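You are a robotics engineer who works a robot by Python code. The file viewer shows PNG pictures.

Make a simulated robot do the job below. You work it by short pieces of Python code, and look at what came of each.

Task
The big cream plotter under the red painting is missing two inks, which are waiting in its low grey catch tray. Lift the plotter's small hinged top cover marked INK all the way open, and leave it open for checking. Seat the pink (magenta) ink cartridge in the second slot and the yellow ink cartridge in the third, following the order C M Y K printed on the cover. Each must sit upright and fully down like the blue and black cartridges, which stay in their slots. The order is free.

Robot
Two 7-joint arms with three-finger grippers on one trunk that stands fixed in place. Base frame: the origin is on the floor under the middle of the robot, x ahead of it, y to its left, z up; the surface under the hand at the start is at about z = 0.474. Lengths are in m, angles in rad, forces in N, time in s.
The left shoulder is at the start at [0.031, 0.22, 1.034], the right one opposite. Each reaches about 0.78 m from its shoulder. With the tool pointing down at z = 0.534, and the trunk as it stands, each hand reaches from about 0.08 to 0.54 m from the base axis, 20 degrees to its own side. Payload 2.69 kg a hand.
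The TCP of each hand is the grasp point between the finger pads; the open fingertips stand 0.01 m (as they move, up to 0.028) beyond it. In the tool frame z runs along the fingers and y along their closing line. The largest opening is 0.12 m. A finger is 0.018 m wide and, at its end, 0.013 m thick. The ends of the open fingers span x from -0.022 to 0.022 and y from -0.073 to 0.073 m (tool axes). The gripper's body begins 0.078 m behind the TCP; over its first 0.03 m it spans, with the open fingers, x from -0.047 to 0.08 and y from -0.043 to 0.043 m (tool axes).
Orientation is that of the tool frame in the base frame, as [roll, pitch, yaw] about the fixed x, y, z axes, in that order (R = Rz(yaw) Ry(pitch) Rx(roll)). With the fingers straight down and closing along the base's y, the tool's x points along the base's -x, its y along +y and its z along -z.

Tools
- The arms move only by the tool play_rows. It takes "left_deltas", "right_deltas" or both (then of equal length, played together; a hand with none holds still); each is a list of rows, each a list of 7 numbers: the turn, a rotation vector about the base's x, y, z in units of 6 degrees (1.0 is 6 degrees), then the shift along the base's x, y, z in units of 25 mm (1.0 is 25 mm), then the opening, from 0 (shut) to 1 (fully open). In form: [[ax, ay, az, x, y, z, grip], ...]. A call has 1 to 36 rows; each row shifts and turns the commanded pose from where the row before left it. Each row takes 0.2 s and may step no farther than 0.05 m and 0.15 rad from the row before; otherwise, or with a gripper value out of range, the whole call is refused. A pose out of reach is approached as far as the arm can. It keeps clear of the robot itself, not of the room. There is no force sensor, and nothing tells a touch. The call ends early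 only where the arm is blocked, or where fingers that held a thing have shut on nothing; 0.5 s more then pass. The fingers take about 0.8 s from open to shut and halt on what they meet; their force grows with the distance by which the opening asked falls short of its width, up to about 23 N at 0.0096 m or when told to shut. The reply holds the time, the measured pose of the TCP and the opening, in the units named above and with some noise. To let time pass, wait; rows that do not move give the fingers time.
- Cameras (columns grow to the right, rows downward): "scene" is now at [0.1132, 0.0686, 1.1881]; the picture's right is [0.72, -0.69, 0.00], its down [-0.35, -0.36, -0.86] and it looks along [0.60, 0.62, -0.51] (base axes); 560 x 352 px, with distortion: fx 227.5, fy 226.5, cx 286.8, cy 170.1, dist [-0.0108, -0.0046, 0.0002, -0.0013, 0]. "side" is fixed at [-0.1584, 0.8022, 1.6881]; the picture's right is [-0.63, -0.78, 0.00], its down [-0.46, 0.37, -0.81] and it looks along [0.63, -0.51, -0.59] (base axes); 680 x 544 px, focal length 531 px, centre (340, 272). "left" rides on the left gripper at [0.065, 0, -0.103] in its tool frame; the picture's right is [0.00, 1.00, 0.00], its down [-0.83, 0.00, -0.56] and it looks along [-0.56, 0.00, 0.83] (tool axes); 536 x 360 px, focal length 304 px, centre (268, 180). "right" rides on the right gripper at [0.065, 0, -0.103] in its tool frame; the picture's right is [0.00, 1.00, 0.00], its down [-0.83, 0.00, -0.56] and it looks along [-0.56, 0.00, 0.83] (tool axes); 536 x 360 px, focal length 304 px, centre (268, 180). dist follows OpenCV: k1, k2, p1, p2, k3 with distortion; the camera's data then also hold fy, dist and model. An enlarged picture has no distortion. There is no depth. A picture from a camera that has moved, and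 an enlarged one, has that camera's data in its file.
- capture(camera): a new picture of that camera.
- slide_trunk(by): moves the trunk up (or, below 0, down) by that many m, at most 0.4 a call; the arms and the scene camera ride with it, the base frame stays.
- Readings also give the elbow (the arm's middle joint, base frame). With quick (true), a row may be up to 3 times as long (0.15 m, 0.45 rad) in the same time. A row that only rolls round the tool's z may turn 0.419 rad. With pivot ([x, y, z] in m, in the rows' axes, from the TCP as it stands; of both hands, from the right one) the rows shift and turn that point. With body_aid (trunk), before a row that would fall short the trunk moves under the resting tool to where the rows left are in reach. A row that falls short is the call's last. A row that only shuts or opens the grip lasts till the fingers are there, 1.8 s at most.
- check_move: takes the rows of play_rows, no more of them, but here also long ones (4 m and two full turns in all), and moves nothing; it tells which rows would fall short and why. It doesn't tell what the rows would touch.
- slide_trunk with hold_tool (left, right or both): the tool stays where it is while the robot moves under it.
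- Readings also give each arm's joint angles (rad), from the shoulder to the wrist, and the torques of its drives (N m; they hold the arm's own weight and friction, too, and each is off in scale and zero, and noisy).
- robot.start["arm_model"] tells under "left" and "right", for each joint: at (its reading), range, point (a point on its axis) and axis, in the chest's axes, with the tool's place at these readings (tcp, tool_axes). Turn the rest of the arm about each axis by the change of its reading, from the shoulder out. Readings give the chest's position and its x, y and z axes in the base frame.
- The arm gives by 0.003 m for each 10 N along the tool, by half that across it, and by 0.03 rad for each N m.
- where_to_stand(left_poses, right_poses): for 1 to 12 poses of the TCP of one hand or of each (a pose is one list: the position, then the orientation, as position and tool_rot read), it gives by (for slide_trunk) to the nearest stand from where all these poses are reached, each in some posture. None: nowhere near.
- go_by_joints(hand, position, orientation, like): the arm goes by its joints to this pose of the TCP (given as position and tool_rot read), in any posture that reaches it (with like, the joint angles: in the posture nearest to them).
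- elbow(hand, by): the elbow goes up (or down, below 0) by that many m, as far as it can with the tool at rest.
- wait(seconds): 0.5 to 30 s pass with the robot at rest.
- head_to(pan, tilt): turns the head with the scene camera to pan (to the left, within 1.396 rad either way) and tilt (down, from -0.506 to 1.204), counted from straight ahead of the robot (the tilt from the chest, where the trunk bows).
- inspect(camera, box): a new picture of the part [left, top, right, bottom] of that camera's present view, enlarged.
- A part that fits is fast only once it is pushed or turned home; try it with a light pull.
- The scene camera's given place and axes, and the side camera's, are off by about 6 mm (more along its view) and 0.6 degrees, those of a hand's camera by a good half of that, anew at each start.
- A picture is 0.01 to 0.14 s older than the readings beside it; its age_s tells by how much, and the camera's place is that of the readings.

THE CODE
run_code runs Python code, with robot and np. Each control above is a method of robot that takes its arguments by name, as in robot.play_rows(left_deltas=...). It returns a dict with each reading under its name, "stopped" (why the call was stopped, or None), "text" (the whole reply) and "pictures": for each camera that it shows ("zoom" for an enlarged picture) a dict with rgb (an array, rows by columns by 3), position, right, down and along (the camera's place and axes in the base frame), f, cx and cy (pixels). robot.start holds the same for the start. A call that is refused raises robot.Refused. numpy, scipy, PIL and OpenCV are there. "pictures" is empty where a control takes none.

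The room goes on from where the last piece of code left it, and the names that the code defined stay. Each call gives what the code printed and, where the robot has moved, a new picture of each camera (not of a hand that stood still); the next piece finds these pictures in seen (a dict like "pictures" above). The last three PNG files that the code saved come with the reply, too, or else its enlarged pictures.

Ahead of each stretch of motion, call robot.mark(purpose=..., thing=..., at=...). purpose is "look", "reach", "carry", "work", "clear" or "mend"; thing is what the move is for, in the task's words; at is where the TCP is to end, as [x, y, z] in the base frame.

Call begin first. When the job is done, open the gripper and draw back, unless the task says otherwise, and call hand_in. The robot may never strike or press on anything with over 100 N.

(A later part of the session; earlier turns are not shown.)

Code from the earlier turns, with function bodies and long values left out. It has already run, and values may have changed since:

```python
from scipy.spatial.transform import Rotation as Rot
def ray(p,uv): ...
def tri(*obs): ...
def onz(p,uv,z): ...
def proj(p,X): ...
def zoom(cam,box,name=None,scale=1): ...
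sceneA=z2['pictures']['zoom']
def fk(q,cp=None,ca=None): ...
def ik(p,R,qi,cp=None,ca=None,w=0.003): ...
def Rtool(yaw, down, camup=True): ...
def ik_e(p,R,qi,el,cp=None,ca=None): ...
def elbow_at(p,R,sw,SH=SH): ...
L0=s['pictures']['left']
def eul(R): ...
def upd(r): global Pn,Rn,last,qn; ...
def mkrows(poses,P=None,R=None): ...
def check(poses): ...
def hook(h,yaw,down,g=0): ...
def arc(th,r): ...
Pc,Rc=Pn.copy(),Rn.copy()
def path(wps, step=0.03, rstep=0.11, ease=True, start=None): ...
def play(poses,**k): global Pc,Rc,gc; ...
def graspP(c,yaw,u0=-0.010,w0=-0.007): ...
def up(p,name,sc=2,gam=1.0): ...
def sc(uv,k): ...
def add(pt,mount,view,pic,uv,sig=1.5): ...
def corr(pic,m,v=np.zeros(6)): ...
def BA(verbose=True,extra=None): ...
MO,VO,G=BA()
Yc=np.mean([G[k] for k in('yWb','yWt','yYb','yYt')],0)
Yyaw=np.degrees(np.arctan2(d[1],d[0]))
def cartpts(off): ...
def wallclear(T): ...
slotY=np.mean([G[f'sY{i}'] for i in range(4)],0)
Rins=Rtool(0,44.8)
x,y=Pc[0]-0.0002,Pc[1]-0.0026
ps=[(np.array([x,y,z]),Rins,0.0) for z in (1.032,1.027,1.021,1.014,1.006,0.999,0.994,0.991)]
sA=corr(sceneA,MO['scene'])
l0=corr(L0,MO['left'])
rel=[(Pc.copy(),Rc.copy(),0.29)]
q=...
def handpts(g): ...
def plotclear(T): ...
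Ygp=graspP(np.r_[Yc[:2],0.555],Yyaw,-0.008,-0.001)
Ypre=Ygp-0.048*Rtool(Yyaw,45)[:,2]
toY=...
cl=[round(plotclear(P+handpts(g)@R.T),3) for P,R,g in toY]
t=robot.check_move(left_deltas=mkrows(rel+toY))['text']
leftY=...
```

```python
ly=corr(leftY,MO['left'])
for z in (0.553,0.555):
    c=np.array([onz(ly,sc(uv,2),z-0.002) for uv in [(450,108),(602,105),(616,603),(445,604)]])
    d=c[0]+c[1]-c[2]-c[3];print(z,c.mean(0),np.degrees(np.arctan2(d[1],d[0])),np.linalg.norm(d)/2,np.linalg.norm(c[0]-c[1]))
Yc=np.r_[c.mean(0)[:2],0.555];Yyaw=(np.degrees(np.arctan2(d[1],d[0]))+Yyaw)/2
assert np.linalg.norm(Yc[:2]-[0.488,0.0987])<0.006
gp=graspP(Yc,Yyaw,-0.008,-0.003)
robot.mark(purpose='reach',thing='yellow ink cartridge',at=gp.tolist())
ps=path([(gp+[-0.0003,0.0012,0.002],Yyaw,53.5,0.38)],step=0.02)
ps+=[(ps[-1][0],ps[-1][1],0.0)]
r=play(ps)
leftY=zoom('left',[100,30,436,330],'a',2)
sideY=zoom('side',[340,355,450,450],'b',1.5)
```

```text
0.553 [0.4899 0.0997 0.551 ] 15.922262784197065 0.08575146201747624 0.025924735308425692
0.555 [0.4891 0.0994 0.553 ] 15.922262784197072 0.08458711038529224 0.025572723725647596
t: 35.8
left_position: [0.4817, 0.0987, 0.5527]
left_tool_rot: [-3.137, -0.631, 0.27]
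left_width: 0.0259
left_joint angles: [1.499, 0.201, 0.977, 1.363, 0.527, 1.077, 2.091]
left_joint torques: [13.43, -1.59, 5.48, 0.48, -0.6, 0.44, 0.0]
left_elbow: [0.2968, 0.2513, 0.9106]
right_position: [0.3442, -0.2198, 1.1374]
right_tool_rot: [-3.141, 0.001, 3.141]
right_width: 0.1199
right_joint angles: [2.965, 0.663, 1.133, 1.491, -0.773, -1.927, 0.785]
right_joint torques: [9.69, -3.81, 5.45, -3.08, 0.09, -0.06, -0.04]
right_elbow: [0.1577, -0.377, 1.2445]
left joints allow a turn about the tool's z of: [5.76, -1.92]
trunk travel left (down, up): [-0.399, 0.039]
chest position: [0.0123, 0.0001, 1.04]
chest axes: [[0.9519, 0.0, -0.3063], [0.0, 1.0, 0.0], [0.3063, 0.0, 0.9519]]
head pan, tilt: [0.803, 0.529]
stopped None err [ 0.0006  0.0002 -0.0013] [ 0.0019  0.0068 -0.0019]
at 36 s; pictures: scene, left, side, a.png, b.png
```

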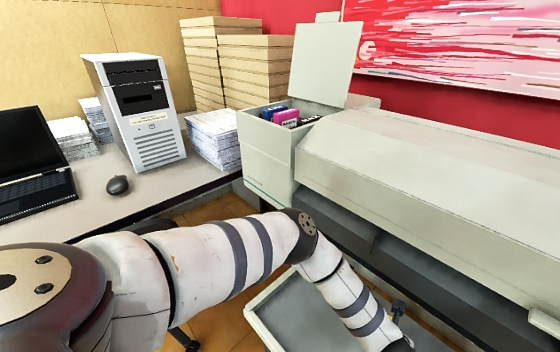

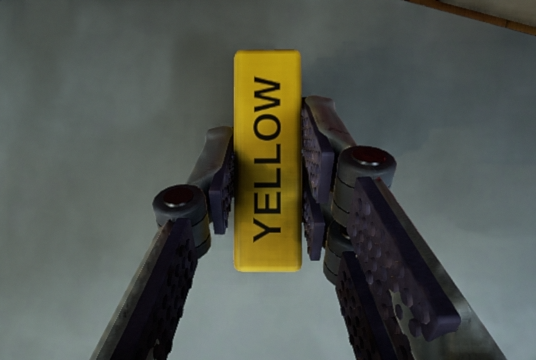

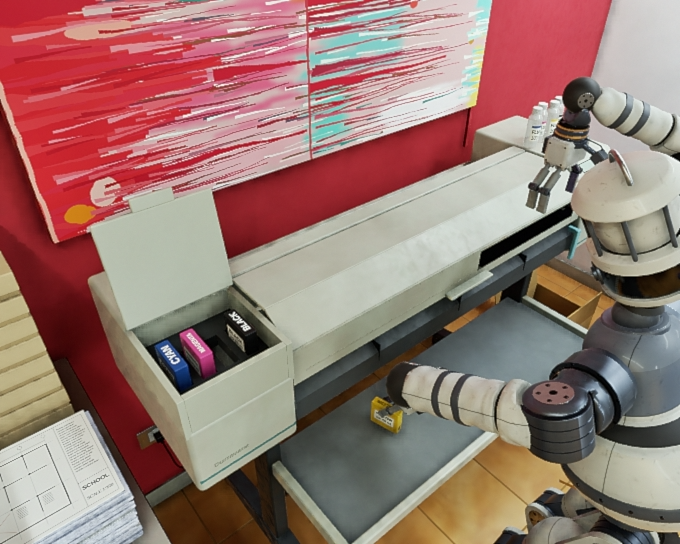

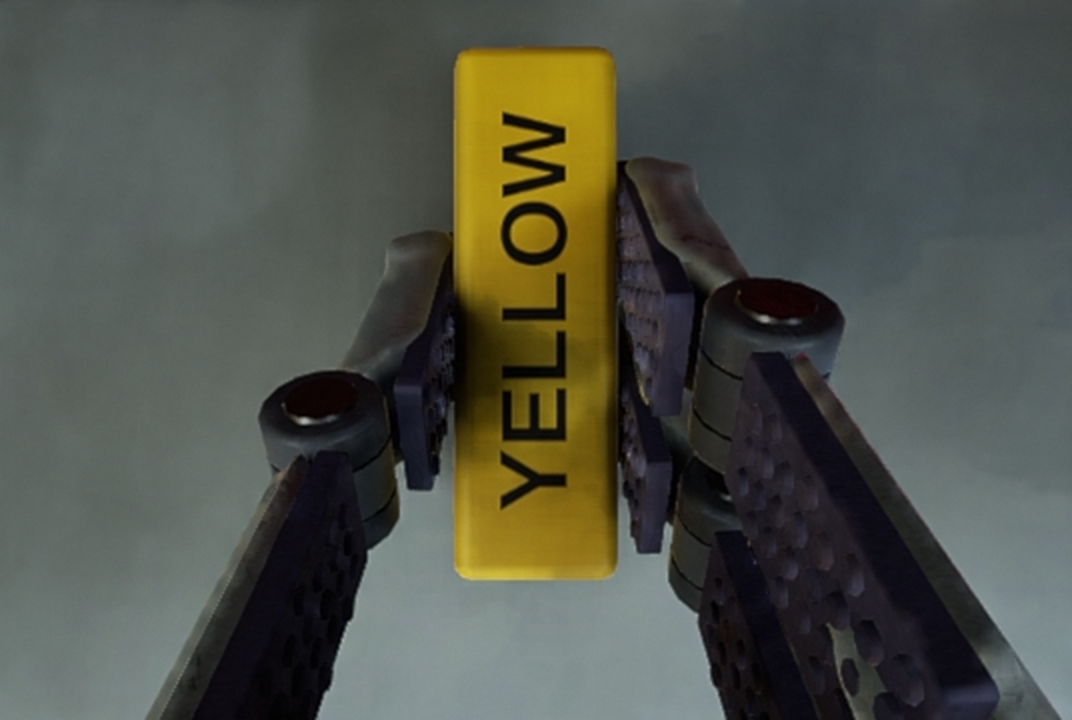

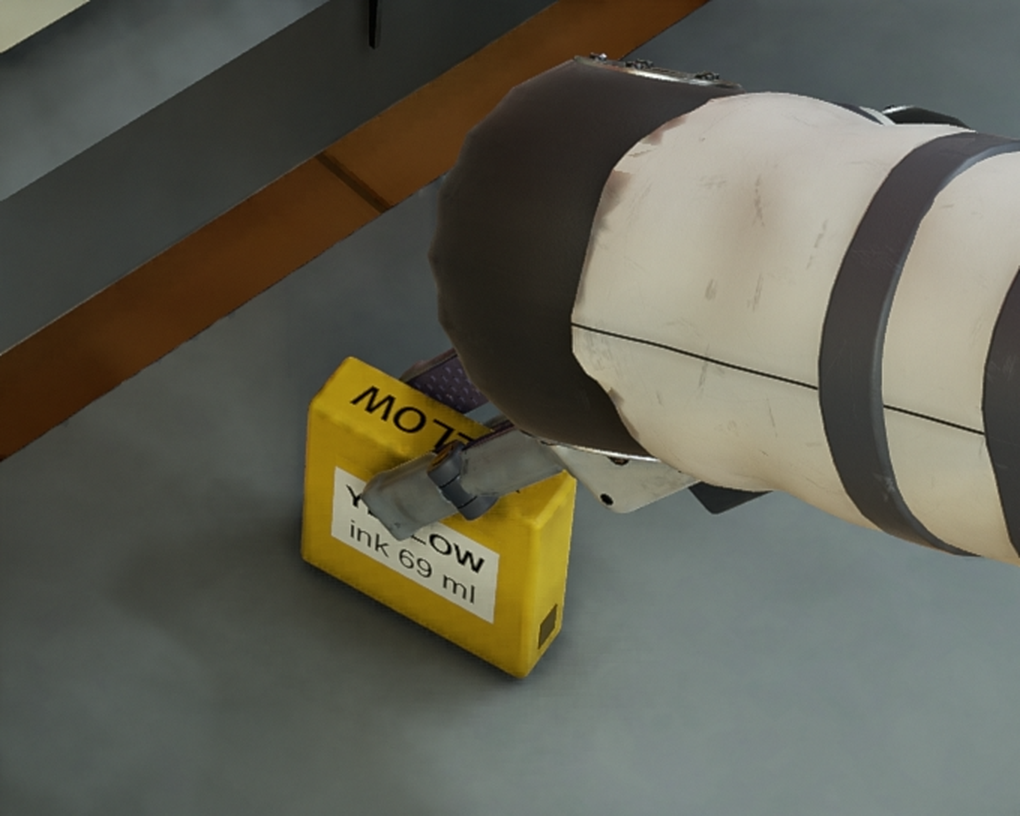

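```python
ly=corr(leftY,MO['left'])
c=np.array([onz(ly,sc(uv,2),0.553) for uv in [(454,47),(615,46),(617,579),(454,579)]])
offY=Rot.from_euler('z',-Yyaw,degrees=True).apply(c.mean(0)+[0,0,0.002]-Pn);print(offY,np.linalg.norm(c[0]-c[3]))
D=53.6;RD=Rtool(0,D)
cp=np.array([RD.T@(offY+[u,v,w]) for u in np.linspace(-.0425,.0425,9) for v in(-.013,.013) for w in (0,-0.08)])
hov=slotY+[0,-0.0015,0.08+0.013]-offY
up_=path([([0.462,0.10,0.575],17,D,0),([0.40,0.145,0.622],25,D,0),([0.368,0.30,0.76],45,D,0),([0.362,0.44,0.99],40,D,0),([0.386,0.485,1.102],22,D,0),([0.47,hov[1]-0.002,1.116],4,D,0),([0.537,hov[1],1.096],0,D,0),(hov,0,D,0)],step=0.036,rstep=0.11)
q=qn.copy();cl=[]
for P,R,g in up_:
    q,e=ik(P,R,q);cl.append(plotclear(P+np.r_[handpts(0.22),cp]@R.T));print(P,round(cl[-1],3),q.round(2))
t=robot.check_move(left_deltas=mkrows(up_))['text'];print(t,min(cl))
if min(cl)>0.02 and 'every row is in reach' in t:
    robot.mark(purpose='carry',thing='yellow ink cartridge',at=(np.r_[slotY[:2],1.001]-offY).tolist())
    r=play(up_)
    leftY=zoom('left',[100,30,436,330],'a',2)
    sideY=zoom('side',[145,290,280,405],'b',1.5)
    sceneY=zoom('scene',[240,70,335,140],'c',2)
```

```text
[ 0.008  -0.0008  0.0023] 0.08441480661370449
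[0.4684 0.0992 0.5686] 0.028 [1.53 0.23 0.98 1.47 0.52 1.15 2.13]
[0.442  0.1071 0.5897] 0.007 [1.57 0.28 0.99 1.65 0.52 1.28 2.21]
[0.4164 0.1251 0.6056] 0.024 [1.59 0.35 0.98 1.81 0.51 1.38 2.28]
[0.3986 0.148  0.6249] 0.038 [1.62 0.43 0.99 1.94 0.52 1.47 2.34]
[0.3894 0.1733 0.6474] 0.047 [1.66 0.51 1.   2.05 0.56 1.53 2.38]
[0.3824 0.1999 0.6691] 0.053 [1.71 0.6  1.01 2.13 0.6  1.57 2.4 ]
[0.3769 0.2269 0.691 ] 0.057 [1.76 0.69 1.02 2.21 0.64 1.61 2.41]
[0.3728 0.2536 0.7135] 0.047 [1.82 0.79 1.04 2.27 0.69 1.63 2.39]
[0.3697 0.2792 0.7373] 0.038 [1.89 0.9  1.05 2.33 0.73 1.64 2.35]
[0.3678 0.3027 0.7633] 0.039 [1.97 1.01 1.06 2.38 0.77 1.64 2.26]
[0.3665 0.3243 0.791 ] 0.04 [2.05 1.13 1.08 2.42 0.82 1.64 2.15]
[0.3653 0.3446 0.8197] 0.041 [2.14 1.24 1.12 2.44 0.89 1.64 2.01]
[0.3643 0.3637 0.8491] 0.042 [2.22 1.33 1.17 2.45 0.96 1.66 1.87]
[0.3634 0.3819 0.8792] 0.042 [2.3  1.41 1.23 2.43 1.04 1.68 1.73]
[0.3628 0.3992 0.9097] 0.043 [2.37 1.47 1.29 2.4  1.12 1.72 1.59]
[0.3623 0.4156 0.9408] 0.043 [2.44 1.5  1.35 2.34 1.19 1.76 1.46]
[0.362  0.4314 0.9722] 0.043 [2.5  1.52 1.41 2.27 1.25 1.8  1.33]
[0.3624 0.4462 1.004 ] 0.042 [2.56 1.51 1.46 2.19 1.3  1.84 1.21]
[0.3658 0.4588 1.0366] 0.037 [2.61 1.49 1.51 2.08 1.34 1.86 1.06]
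[0.3719 0.4705 1.0691] 0.03 [2.66 1.46 1.54 1.95 1.38 1.87 0.88]
[0.3812 0.4814 1.096 ] 0.023 [2.68 1.41 1.57 1.81 1.41 1.86 0.7 ]
[0.3956 0.489  1.1064] 0.024 [2.68 1.39 1.58 1.69 1.44 1.81 0.53]
[0.4196 0.4944 1.1118] 0.029 [2.66 1.33 1.57 1.55 1.48 1.75 0.37]
[0.4518 0.4987 1.1154] 0.033 [2.61 1.25 1.57 1.37 1.52 1.67 0.2 ]
[0.4867 0.5009 1.1144] 0.032 [2.56 1.15 1.56 1.18 1.55 1.61 0.07]
[0.5205 0.5019 1.105 ] 0.031 [ 2.49  1.05  1.56  1.01  1.57  1.54 -0.04]
[0.5471 0.5021 1.0834] 0.048 [ 2.42  1.    1.56  0.91  1.59  1.46 -0.09]
[0.5571 0.5021 1.0572] 0.058 [ 2.36  1.02  1.55  0.94  1.6   1.4  -0.08]
[0.5598 0.5021 1.0416] 0.06 [ 2.33  1.04  1.54  0.98  1.6   1.36 -0.06]
every row is in reach 0.006699509845678353
at 36 s; pictures: scene, side
```

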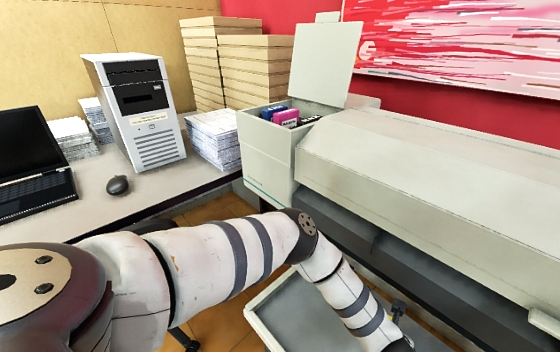

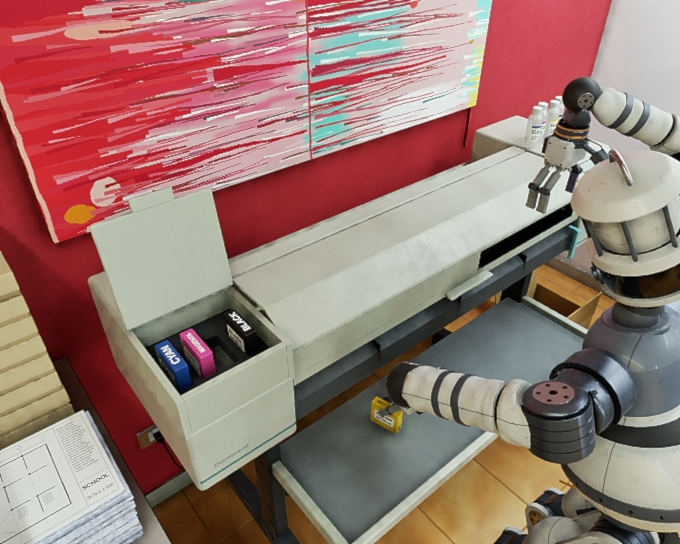

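```python
up_=path([([0.474,0.099,0.568],16,D,0),([0.425,0.115,0.578],20,D,0),([0.39,0.16,0.62],27,D,0),([0.368,0.30,0.76],45,D,0),([0.362,0.44,0.99],40,D,0),([0.386,0.485,1.102],22,D,0),([0.47,hov[1]-0.002,1.116],4,D,0),([0.537,hov[1],1.096],0,D,0),(hov,0,D,0)],step=0.036,rstep=0.11)
cl=[plotclear(P+np.r_[handpts(0.22),cp]@R.T) for P,R,g in up_];print(np.array(cl),up_[0][0],up_[1][0])
t=robot.check_move(left_deltas=mkrows(up_))['text'];print(t,min(cl))
if min(cl)>0.02 and 'every row is in reach' in t:
    robot.mark(purpose='carry',thing='yellow ink cartridge',at=(np.r_[slotY[:2],1.001]-offY).tolist())
    r=play(up_)
    leftY=zoom('left',[100,30,436,330],'a',2)
    sideY=zoom('side',[145,290,280,405],'b',1.5)
    sceneY=zoom('scene',[240,70,335,140],'c',2)
```

```text
[0.0269 0.0217 0.031  0.0454 0.0502 0.0553 0.0592 0.0529 0.0396 0.0385
 0.0398 0.0409 0.0417 0.0424 0.0427 0.0429 0.0427 0.0419 0.0377 0.0303
 0.0232 0.0239 0.0289 0.0326 0.0319 0.0303 0.0474 0.0576 0.0603] [0.4708 0.0994 0.5695] [0.4373 0.1092 0.5751]
every row is in reach 0.02173332612539504
t: 42.0
left_position: [0.5599, 0.5025, 1.041]
left_tool_rot: [-3.139, -0.629, -0.007]
left_width: 0.0259
left_joint angles: [2.391, 1.03, 1.429, 0.963, 1.662, 1.335, -0.079]
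left_joint torques: [12.92, -5.82, 7.37, 0.0, 0.1, -0.98, -0.07]
left_elbow: [0.1864, 0.4549, 1.112]
right_position: [0.3443, -0.2197, 1.1375]
right_tool_rot: [-3.141, 0.001, 3.141]
right_width: 0.1199
right_joint angles: [2.965, 0.663, 1.133, 1.491, -0.773, -1.927, 0.784]
right_joint torques: [9.24, -4.01, 5.52, -3.14, 0.09, -0.08, -0.05]
right_elbow: [0.1577, -0.377, 1.2445]
left joints allow a turn about the tool's z of: [2.793, -2.967]
trunk travel left (down, up): [-0.399, 0.039]
chest position: [0.0124, 0.0002, 1.04]
chest axes: [[0.9519, -0.0001, -0.3065], [0.0, 1.0, -0.0001], [0.3065, 0.0001, 0.9519]]
head pan, tilt: [0.803, 0.529]
stopped None err [ 0.0001  0.0004 -0.0006] [ 0.0021  0.0063 -0.0055]
at 42 s; pictures: scene, left, side, a.png, b.png, c.png
```

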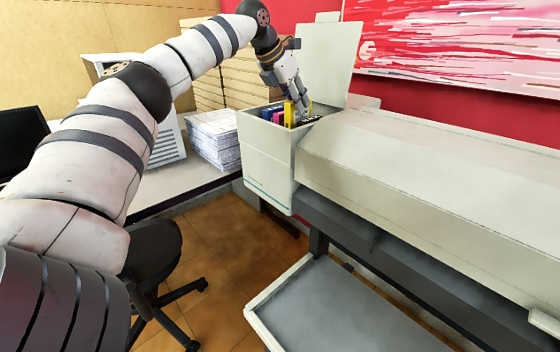

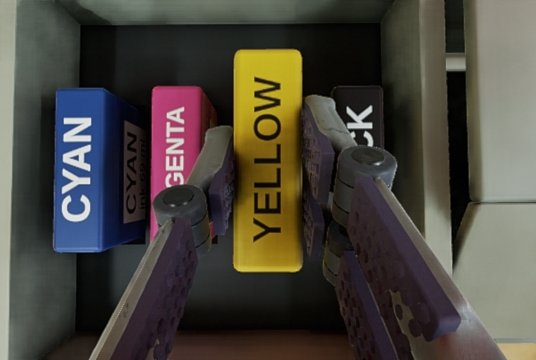

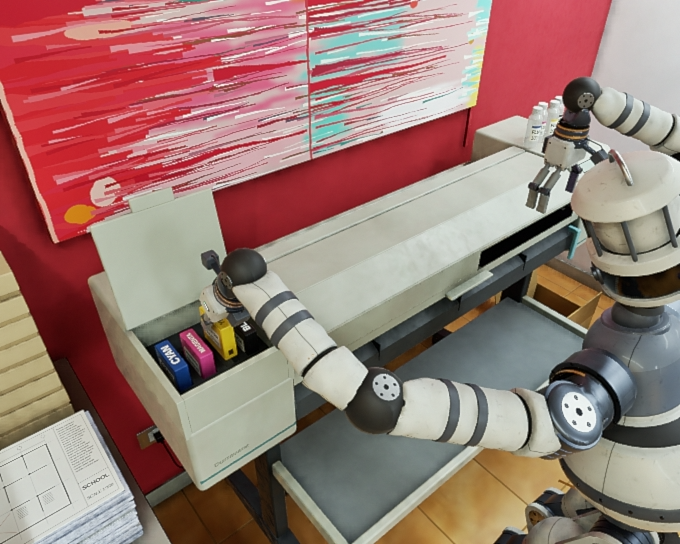

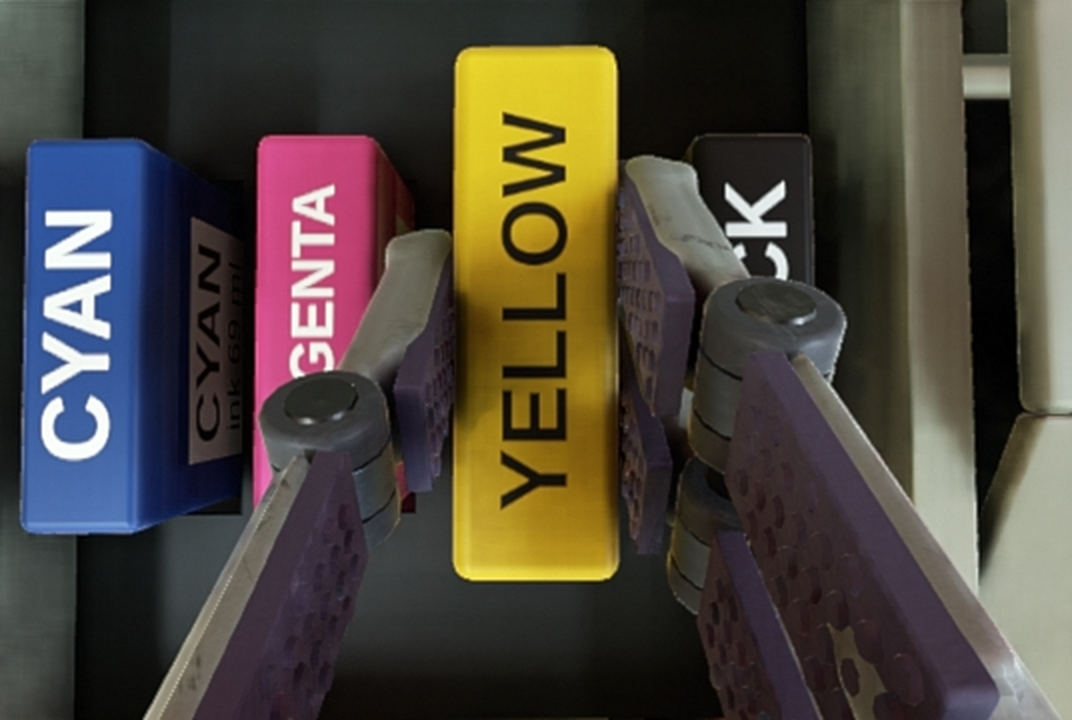

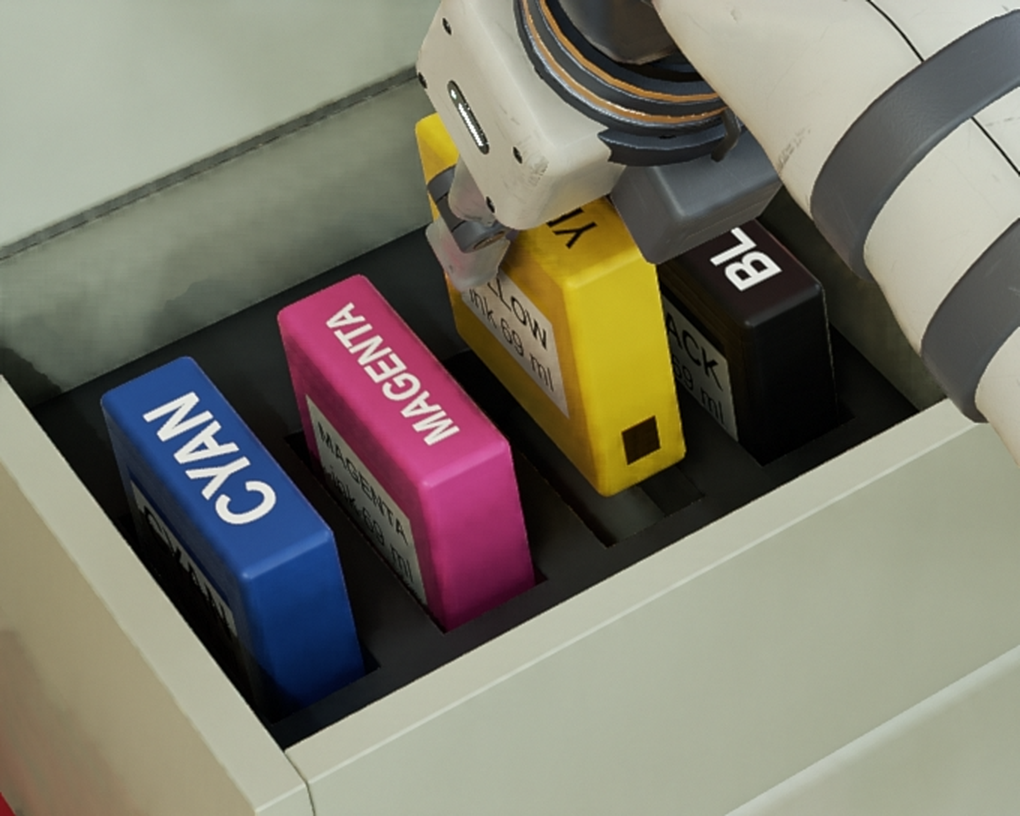

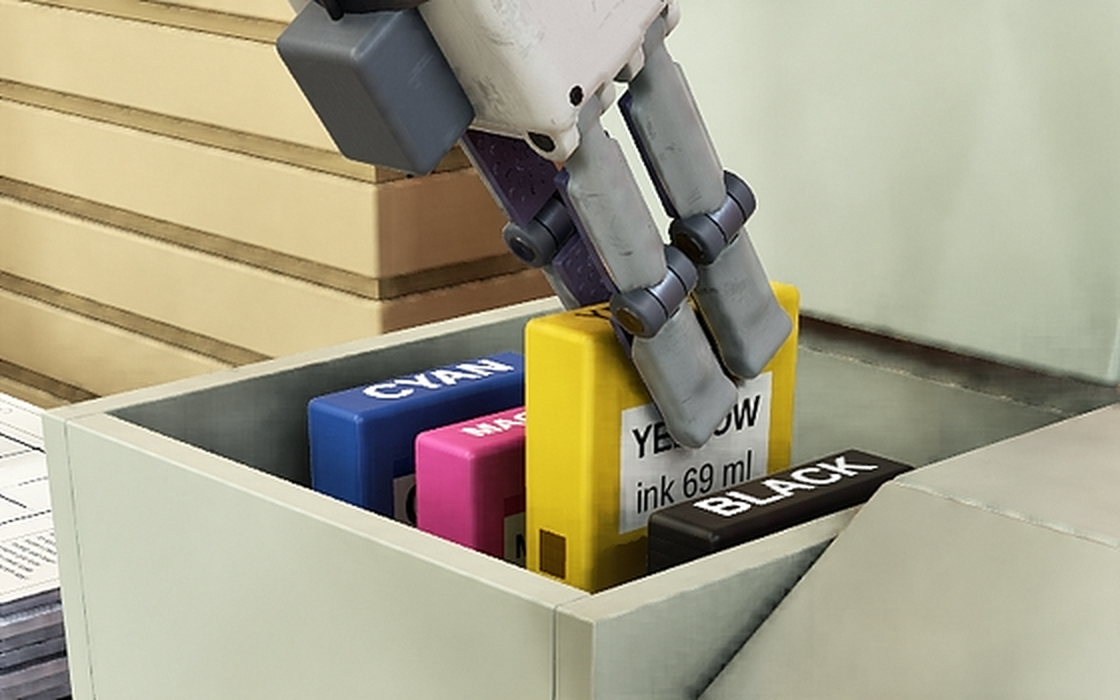

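```python
sm=corr(sideY,MO['side'],VO['S']);cm=corr(sceneY,MO['scene'])
chip,e=tri((sm,sc((640,440),1.5)),(cm,sc((552,554),2)));print(chip,e)
print([onz(sm,sc(uv,1.5),chip[2]-0.014) for uv in [(605,498),(687,456),(456,331)]])
dx,dy=0.5255-chip[0],slotY[1]-chip[1];print(dx,dy)
if abs(dx)<0.002 and abs(dy)<0.0015:
    Rins=Rtool(0.15,53.5)
    x,y=Pc[0]+dx*0.5,Pc[1]+dy+0.0005
    ps=[(np.array([x,y,z]),Rins,0.0) for z in (1.038,1.033,1.027,1.020,1.012,1.005,1.000,0.997)]
    robot.mark(purpose='carry',thing='yellow ink cartridge',at=ps[-1][0].tolist())
    r=play(ps)
    leftY=zoom('left',[60,30,476,330],'a',2)
    sideY=zoom('side',[145,290,280,405],'b',1.5)
    sceneY=zoom('scene',[240,70,335,140],'c',2)
```

```text
[0.5247 0.5024 0.9787] [0.0, 0.0]
[array([0.525 , 0.5147, 0.9647]), array([0.5248, 0.4897, 0.9647]), array([0.6087, 0.5145, 0.9647])]
0.0008391592975727225 0.0004246050050181749
t: 43.9
left_position: [0.5608, 0.5024, 0.9986]
left_tool_rot: [-3.133, -0.633, -0.009]
left_width: 0.0259
left_joint angles: [2.321, 1.101, 1.405, 1.075, 1.653, 1.234, -0.037]
left_joint torques: [6.54, -4.07, 3.21, 0.84, 0.32, 0.53, 0.14]
left_elbow: [0.1759, 0.4686, 1.0979]
right_position: [0.3443, -0.2208, 1.1364]
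right_tool_rot: [-3.141, 0.001, 3.141]
right_width: 0.1199
right_joint angles: [2.964, 0.663, 1.133, 1.492, -0.775, -1.925, 0.784]
right_joint torques: [9.29, -3.52, 5.36, -2.9, 0.06, 0.02, -0.05]
right_elbow: [0.1577, -0.377, 1.2445]
left joints allow a turn about the tool's z of: [2.967, -2.967]
trunk travel left (down, up): [-0.399, 0.039]
chest position: [0.0118, -0.0009, 1.0403]
chest axes: [[0.9524, 0.0002, -0.3049], [0.0, 1.0, 0.0005], [0.3049, -0.0005, 0.9524]]
head pan, tilt: [0.803, 0.529]
stopped None err [ 0.0006 -0.0006  0.0016] [ 0.0069  0.004  -0.0065]
at 44 s; pictures: scene, left, side, a.png, b.png, c.png
```

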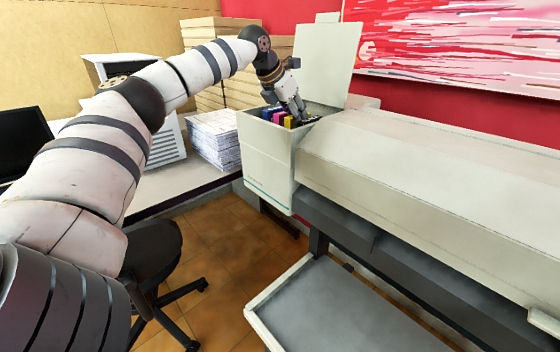

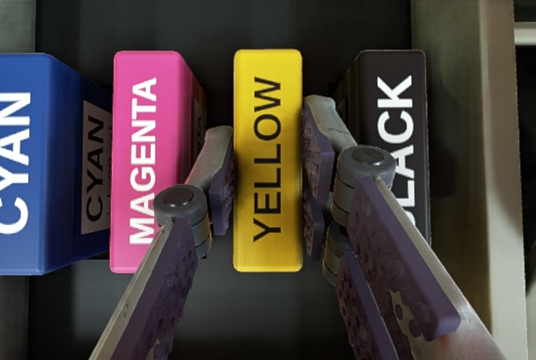

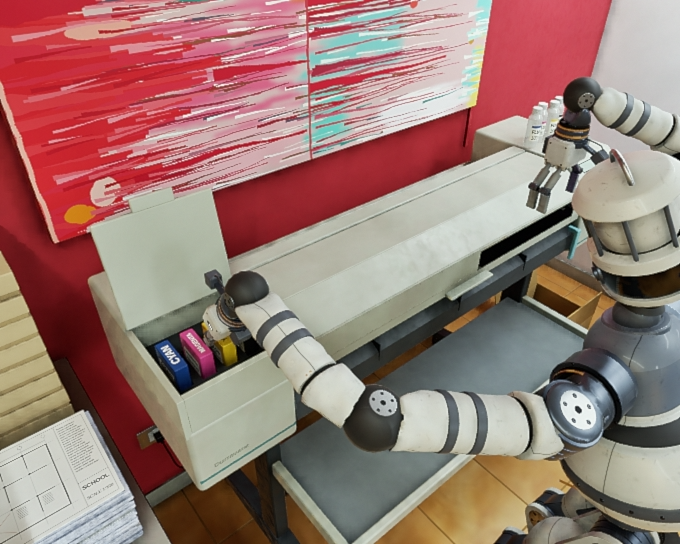

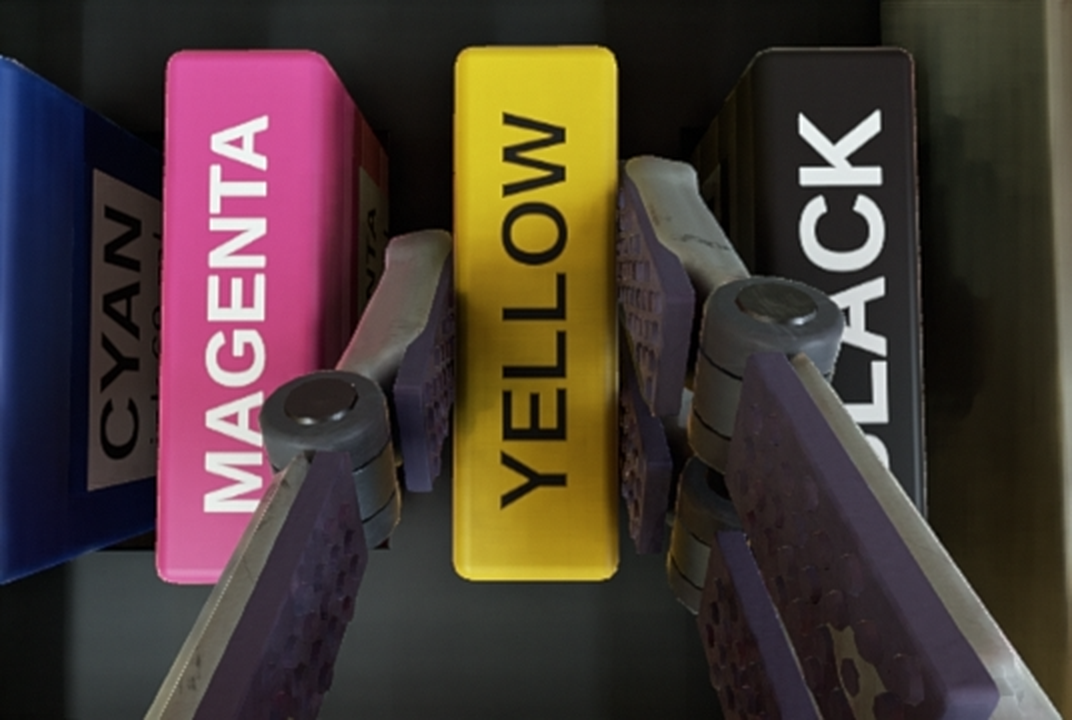

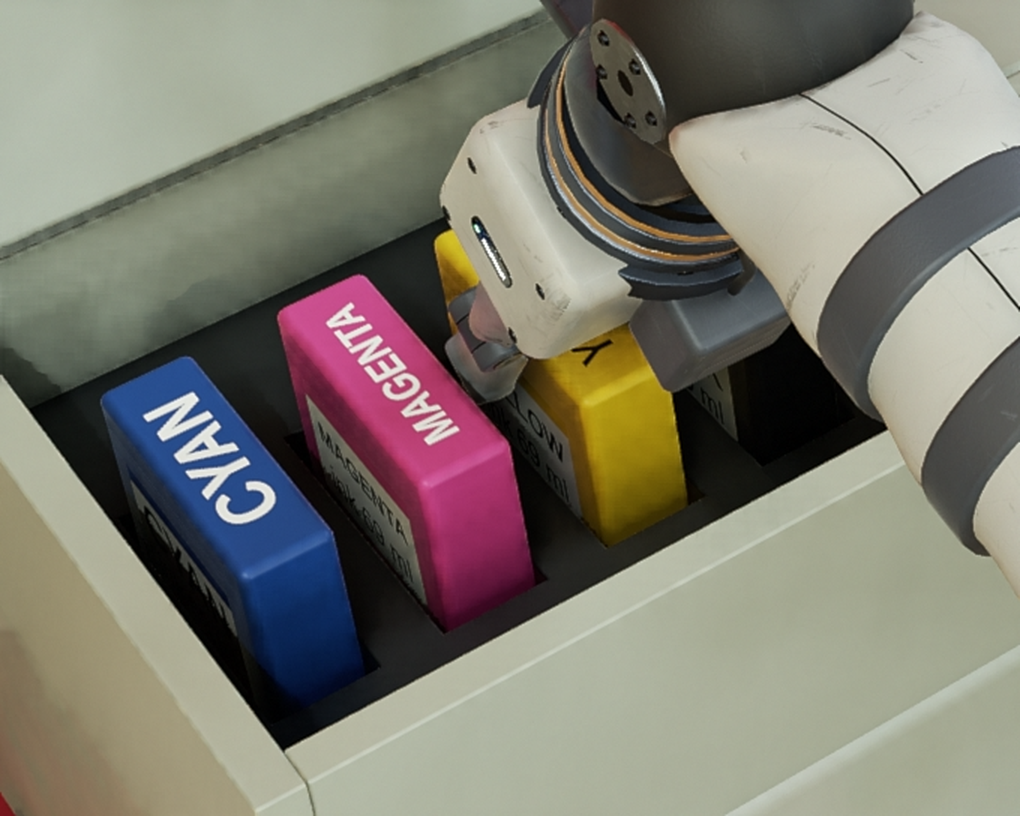

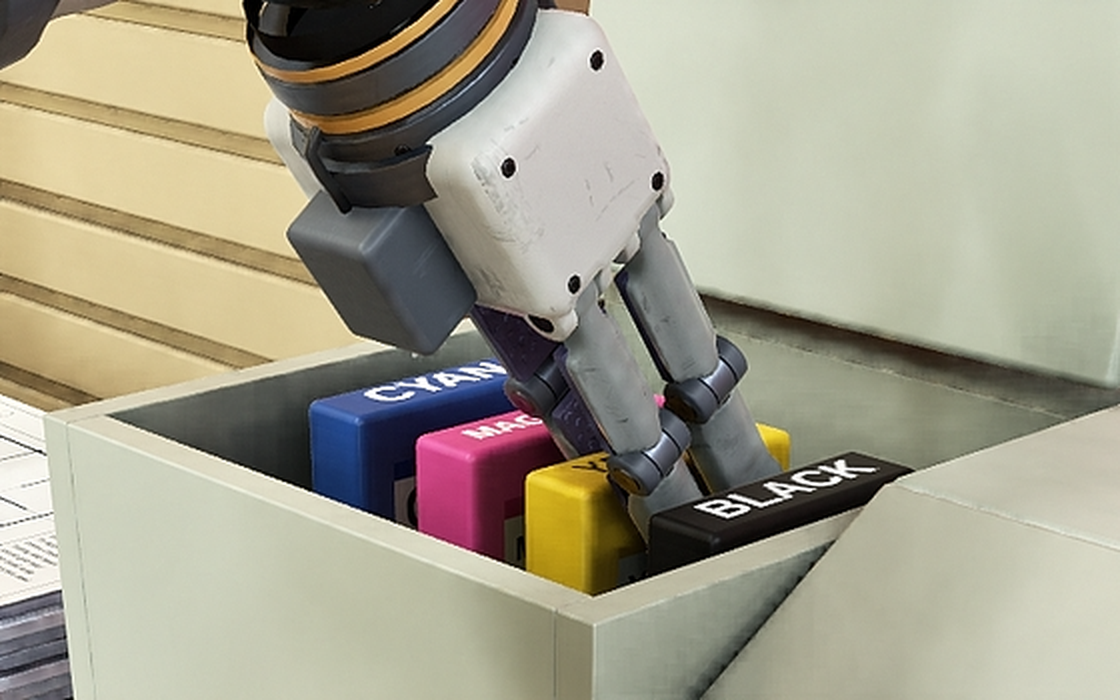

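```python
rel=[(Pc.copy(),Rc.copy(),0.28)]
out=path([([0.556,Pc[1],1.042],0,53.5,0.28),([0.51,0.498,1.095],3,50,0.55),([0.385,0.48,1.125],15,45,1.0)],step=0.032,start=rel[-1])
t=robot.check_move(left_deltas=mkrows(rel+out))['text'];print(t,min(plotclear(P+handpts(g)@R.T) for P,R,g in out))
if 'every row is in reach' in t:
    robot.mark(purpose='clear',thing='yellow ink cartridge',at=out[-1][0].tolist())
    r=play(rel+out)
    sideF=zoom('side',[70,150,330,420],'a')
    sideY=zoom('side',[145,290,280,405],'b',1.5)
    sceneY=zoom('scene',[240,70,335,140],'c',2)
```

```text
every row is in reach 0.045445255818401684
t: 47.1
left_position: [0.3863, 0.4804, 1.1213]
left_tool_rot: [-3.137, -0.785, 0.258]
left_width: 0.1202
left_joint angles: [2.731, 1.478, 1.585, 1.838, 1.429, 1.73, 0.522]
left_joint torques: [5.36, -9.62, 6.18, -0.65, -0.46, -0.81, -0.03]
left_elbow: [0.0629, 0.5059, 1.075]
right_position: [0.3448, -0.2198, 1.1378]
right_tool_rot: [-3.141, 0.001, 3.141]
right_width: 0.1199
right_joint angles: [2.958, 0.663, 1.129, 1.494, -0.775, -1.922, 0.784]
right_joint torques: [10.15, -3.69, 5.51, -2.96, 0.05, -0.06, -0.03]
right_elbow: [0.1574, -0.3776, 1.2464]
left joints allow a turn about the tool's z of: [3.491, -2.443]
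trunk travel left (down, up): [-0.399, 0.039]
chest position: [0.0118, -0.0014, 1.0416]
chest axes: [[0.9535, 0.0, -0.3013], [0.0, 1.0, 0.0], [0.3013, 0.0, 0.9535]]
head pan, tilt: [0.803, 0.529]
stopped None err [ 0.0013  0.0004 -0.0037] [ 0.003   0.0012 -0.0006]
at 47 s; pictures: scene, left, side, a.png, b.png, c.png
```

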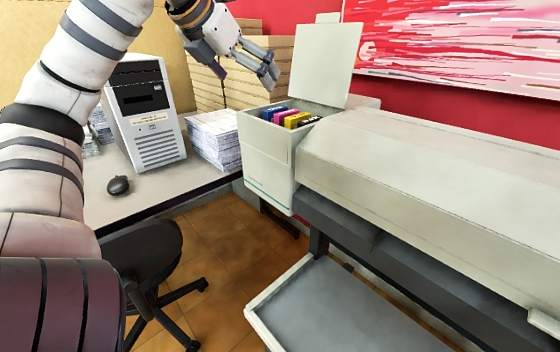

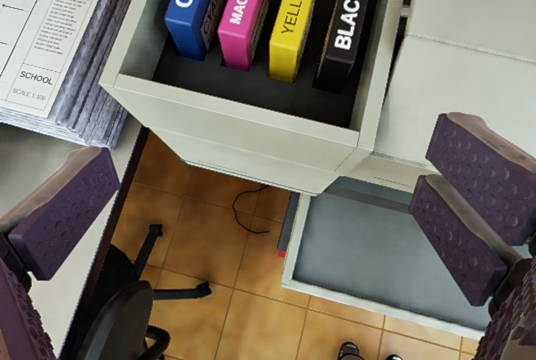

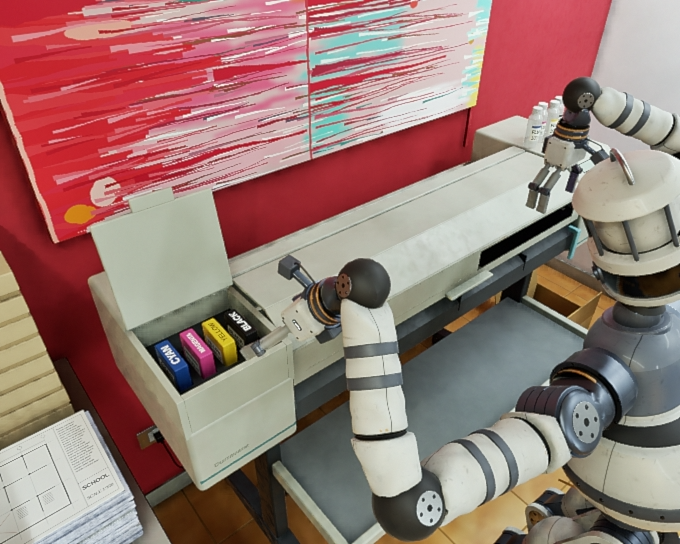

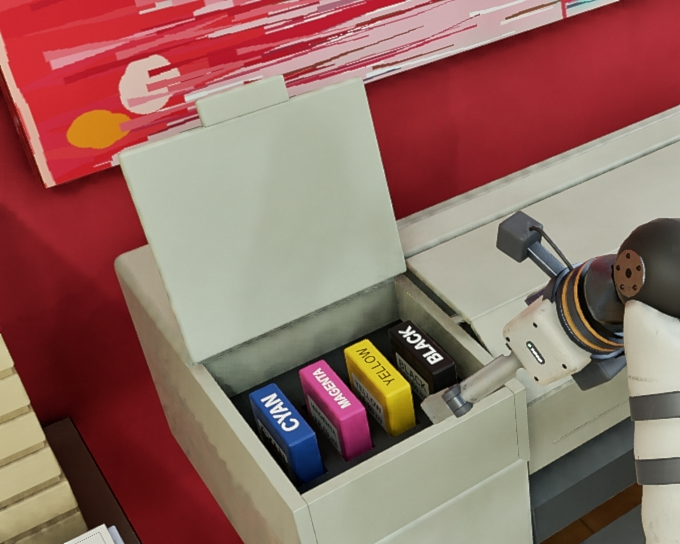

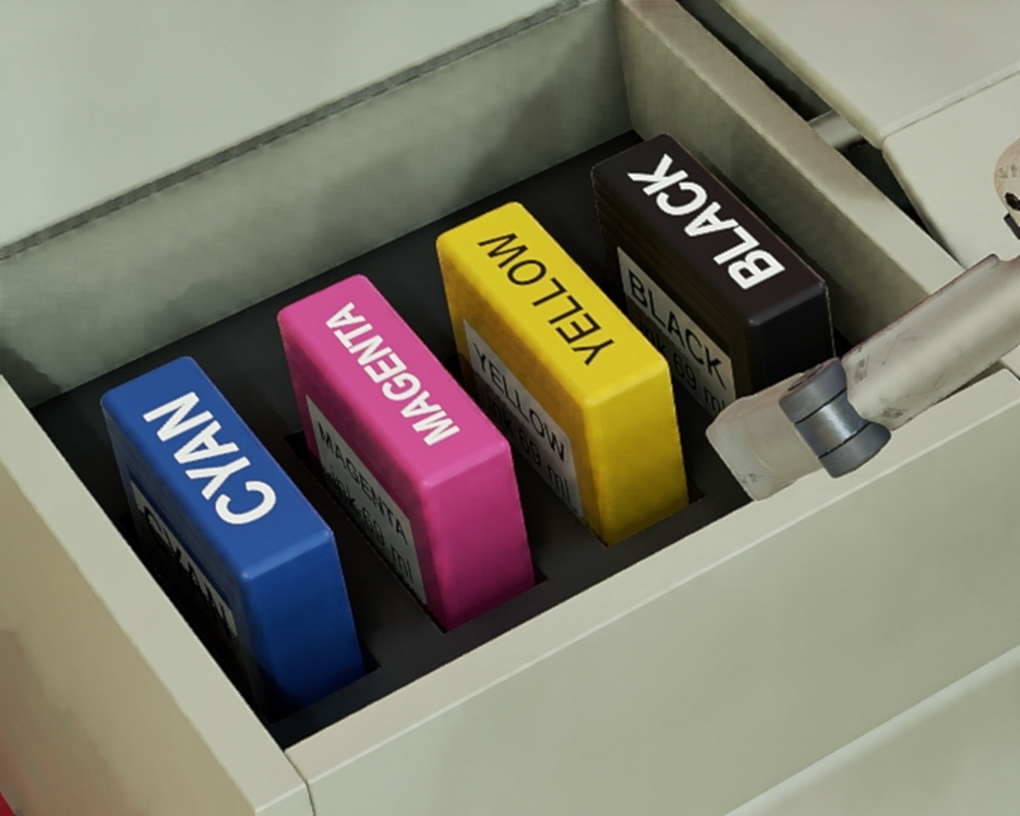

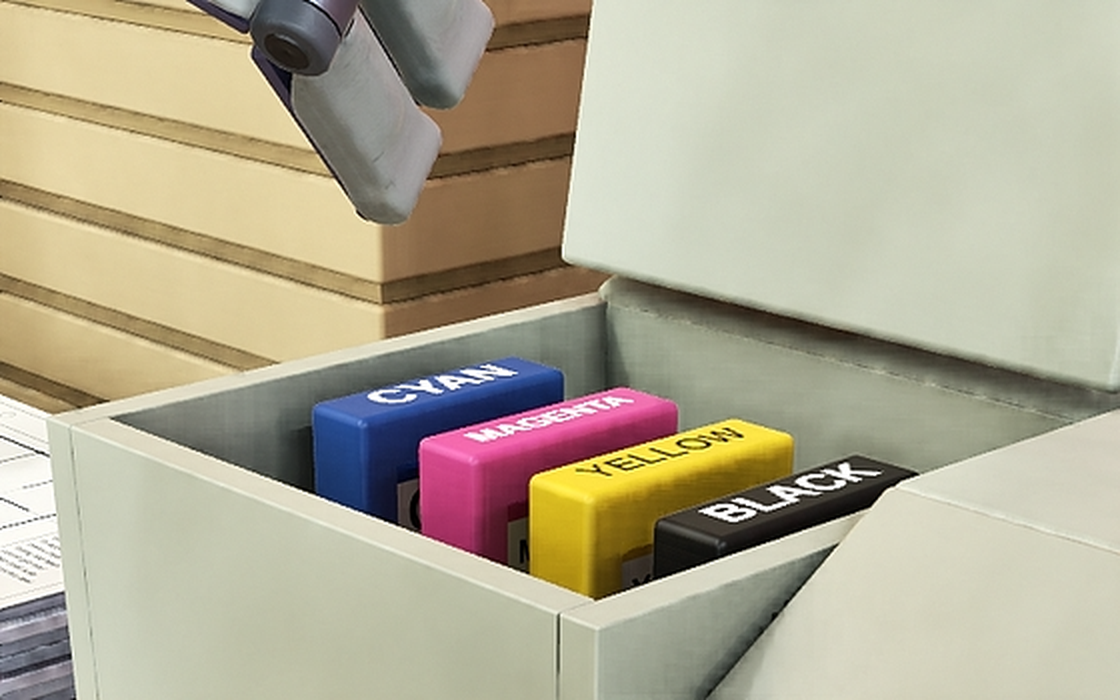

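```python
sm=corr(sideY,MO['side'],VO['S']);cm=corr(sceneY,MO['scene'])
for n,a,b in [('C front',(243,577),(315,406)),('M front',(424,485),(422,440)),('Y front',(586,403),(531,477)),('K front',(753,324),(657,518)),('C back',(189,355),(562,371)),('M back',(361,273),(677,402)),('Y back',(518,200),(793,435)),('K back',(667,133),(920,472))]:
    print(n,*tri((sm,sc(a,1.5)),(cm,sc(b,2))))
```

```text
C front [0.5266 0.6109 0.9983] [0.0005, 0.0005]
M front [0.5268 0.5613 0.9986] [0.0005, 0.0005]
Y front [0.5267 0.5146 0.9986] [0.0002, 0.0002]
K front [0.5252 0.4649 0.999 ] [0.0007, 0.0007]
C back [0.6087 0.5872 0.999 ] [0.0, 0.0]
M back [0.6093 0.5372 0.9992] [0.0001, 0.0001]
Y back [0.6087 0.4897 0.9994] [0.0, 0.0]
K back [0.6084 0.4426 0.9992] [0.0001, 0.0001]
at 47 s; pictures: none, as the robot has not moved
```

Request:
hand_in()

```text
Handed in.
```

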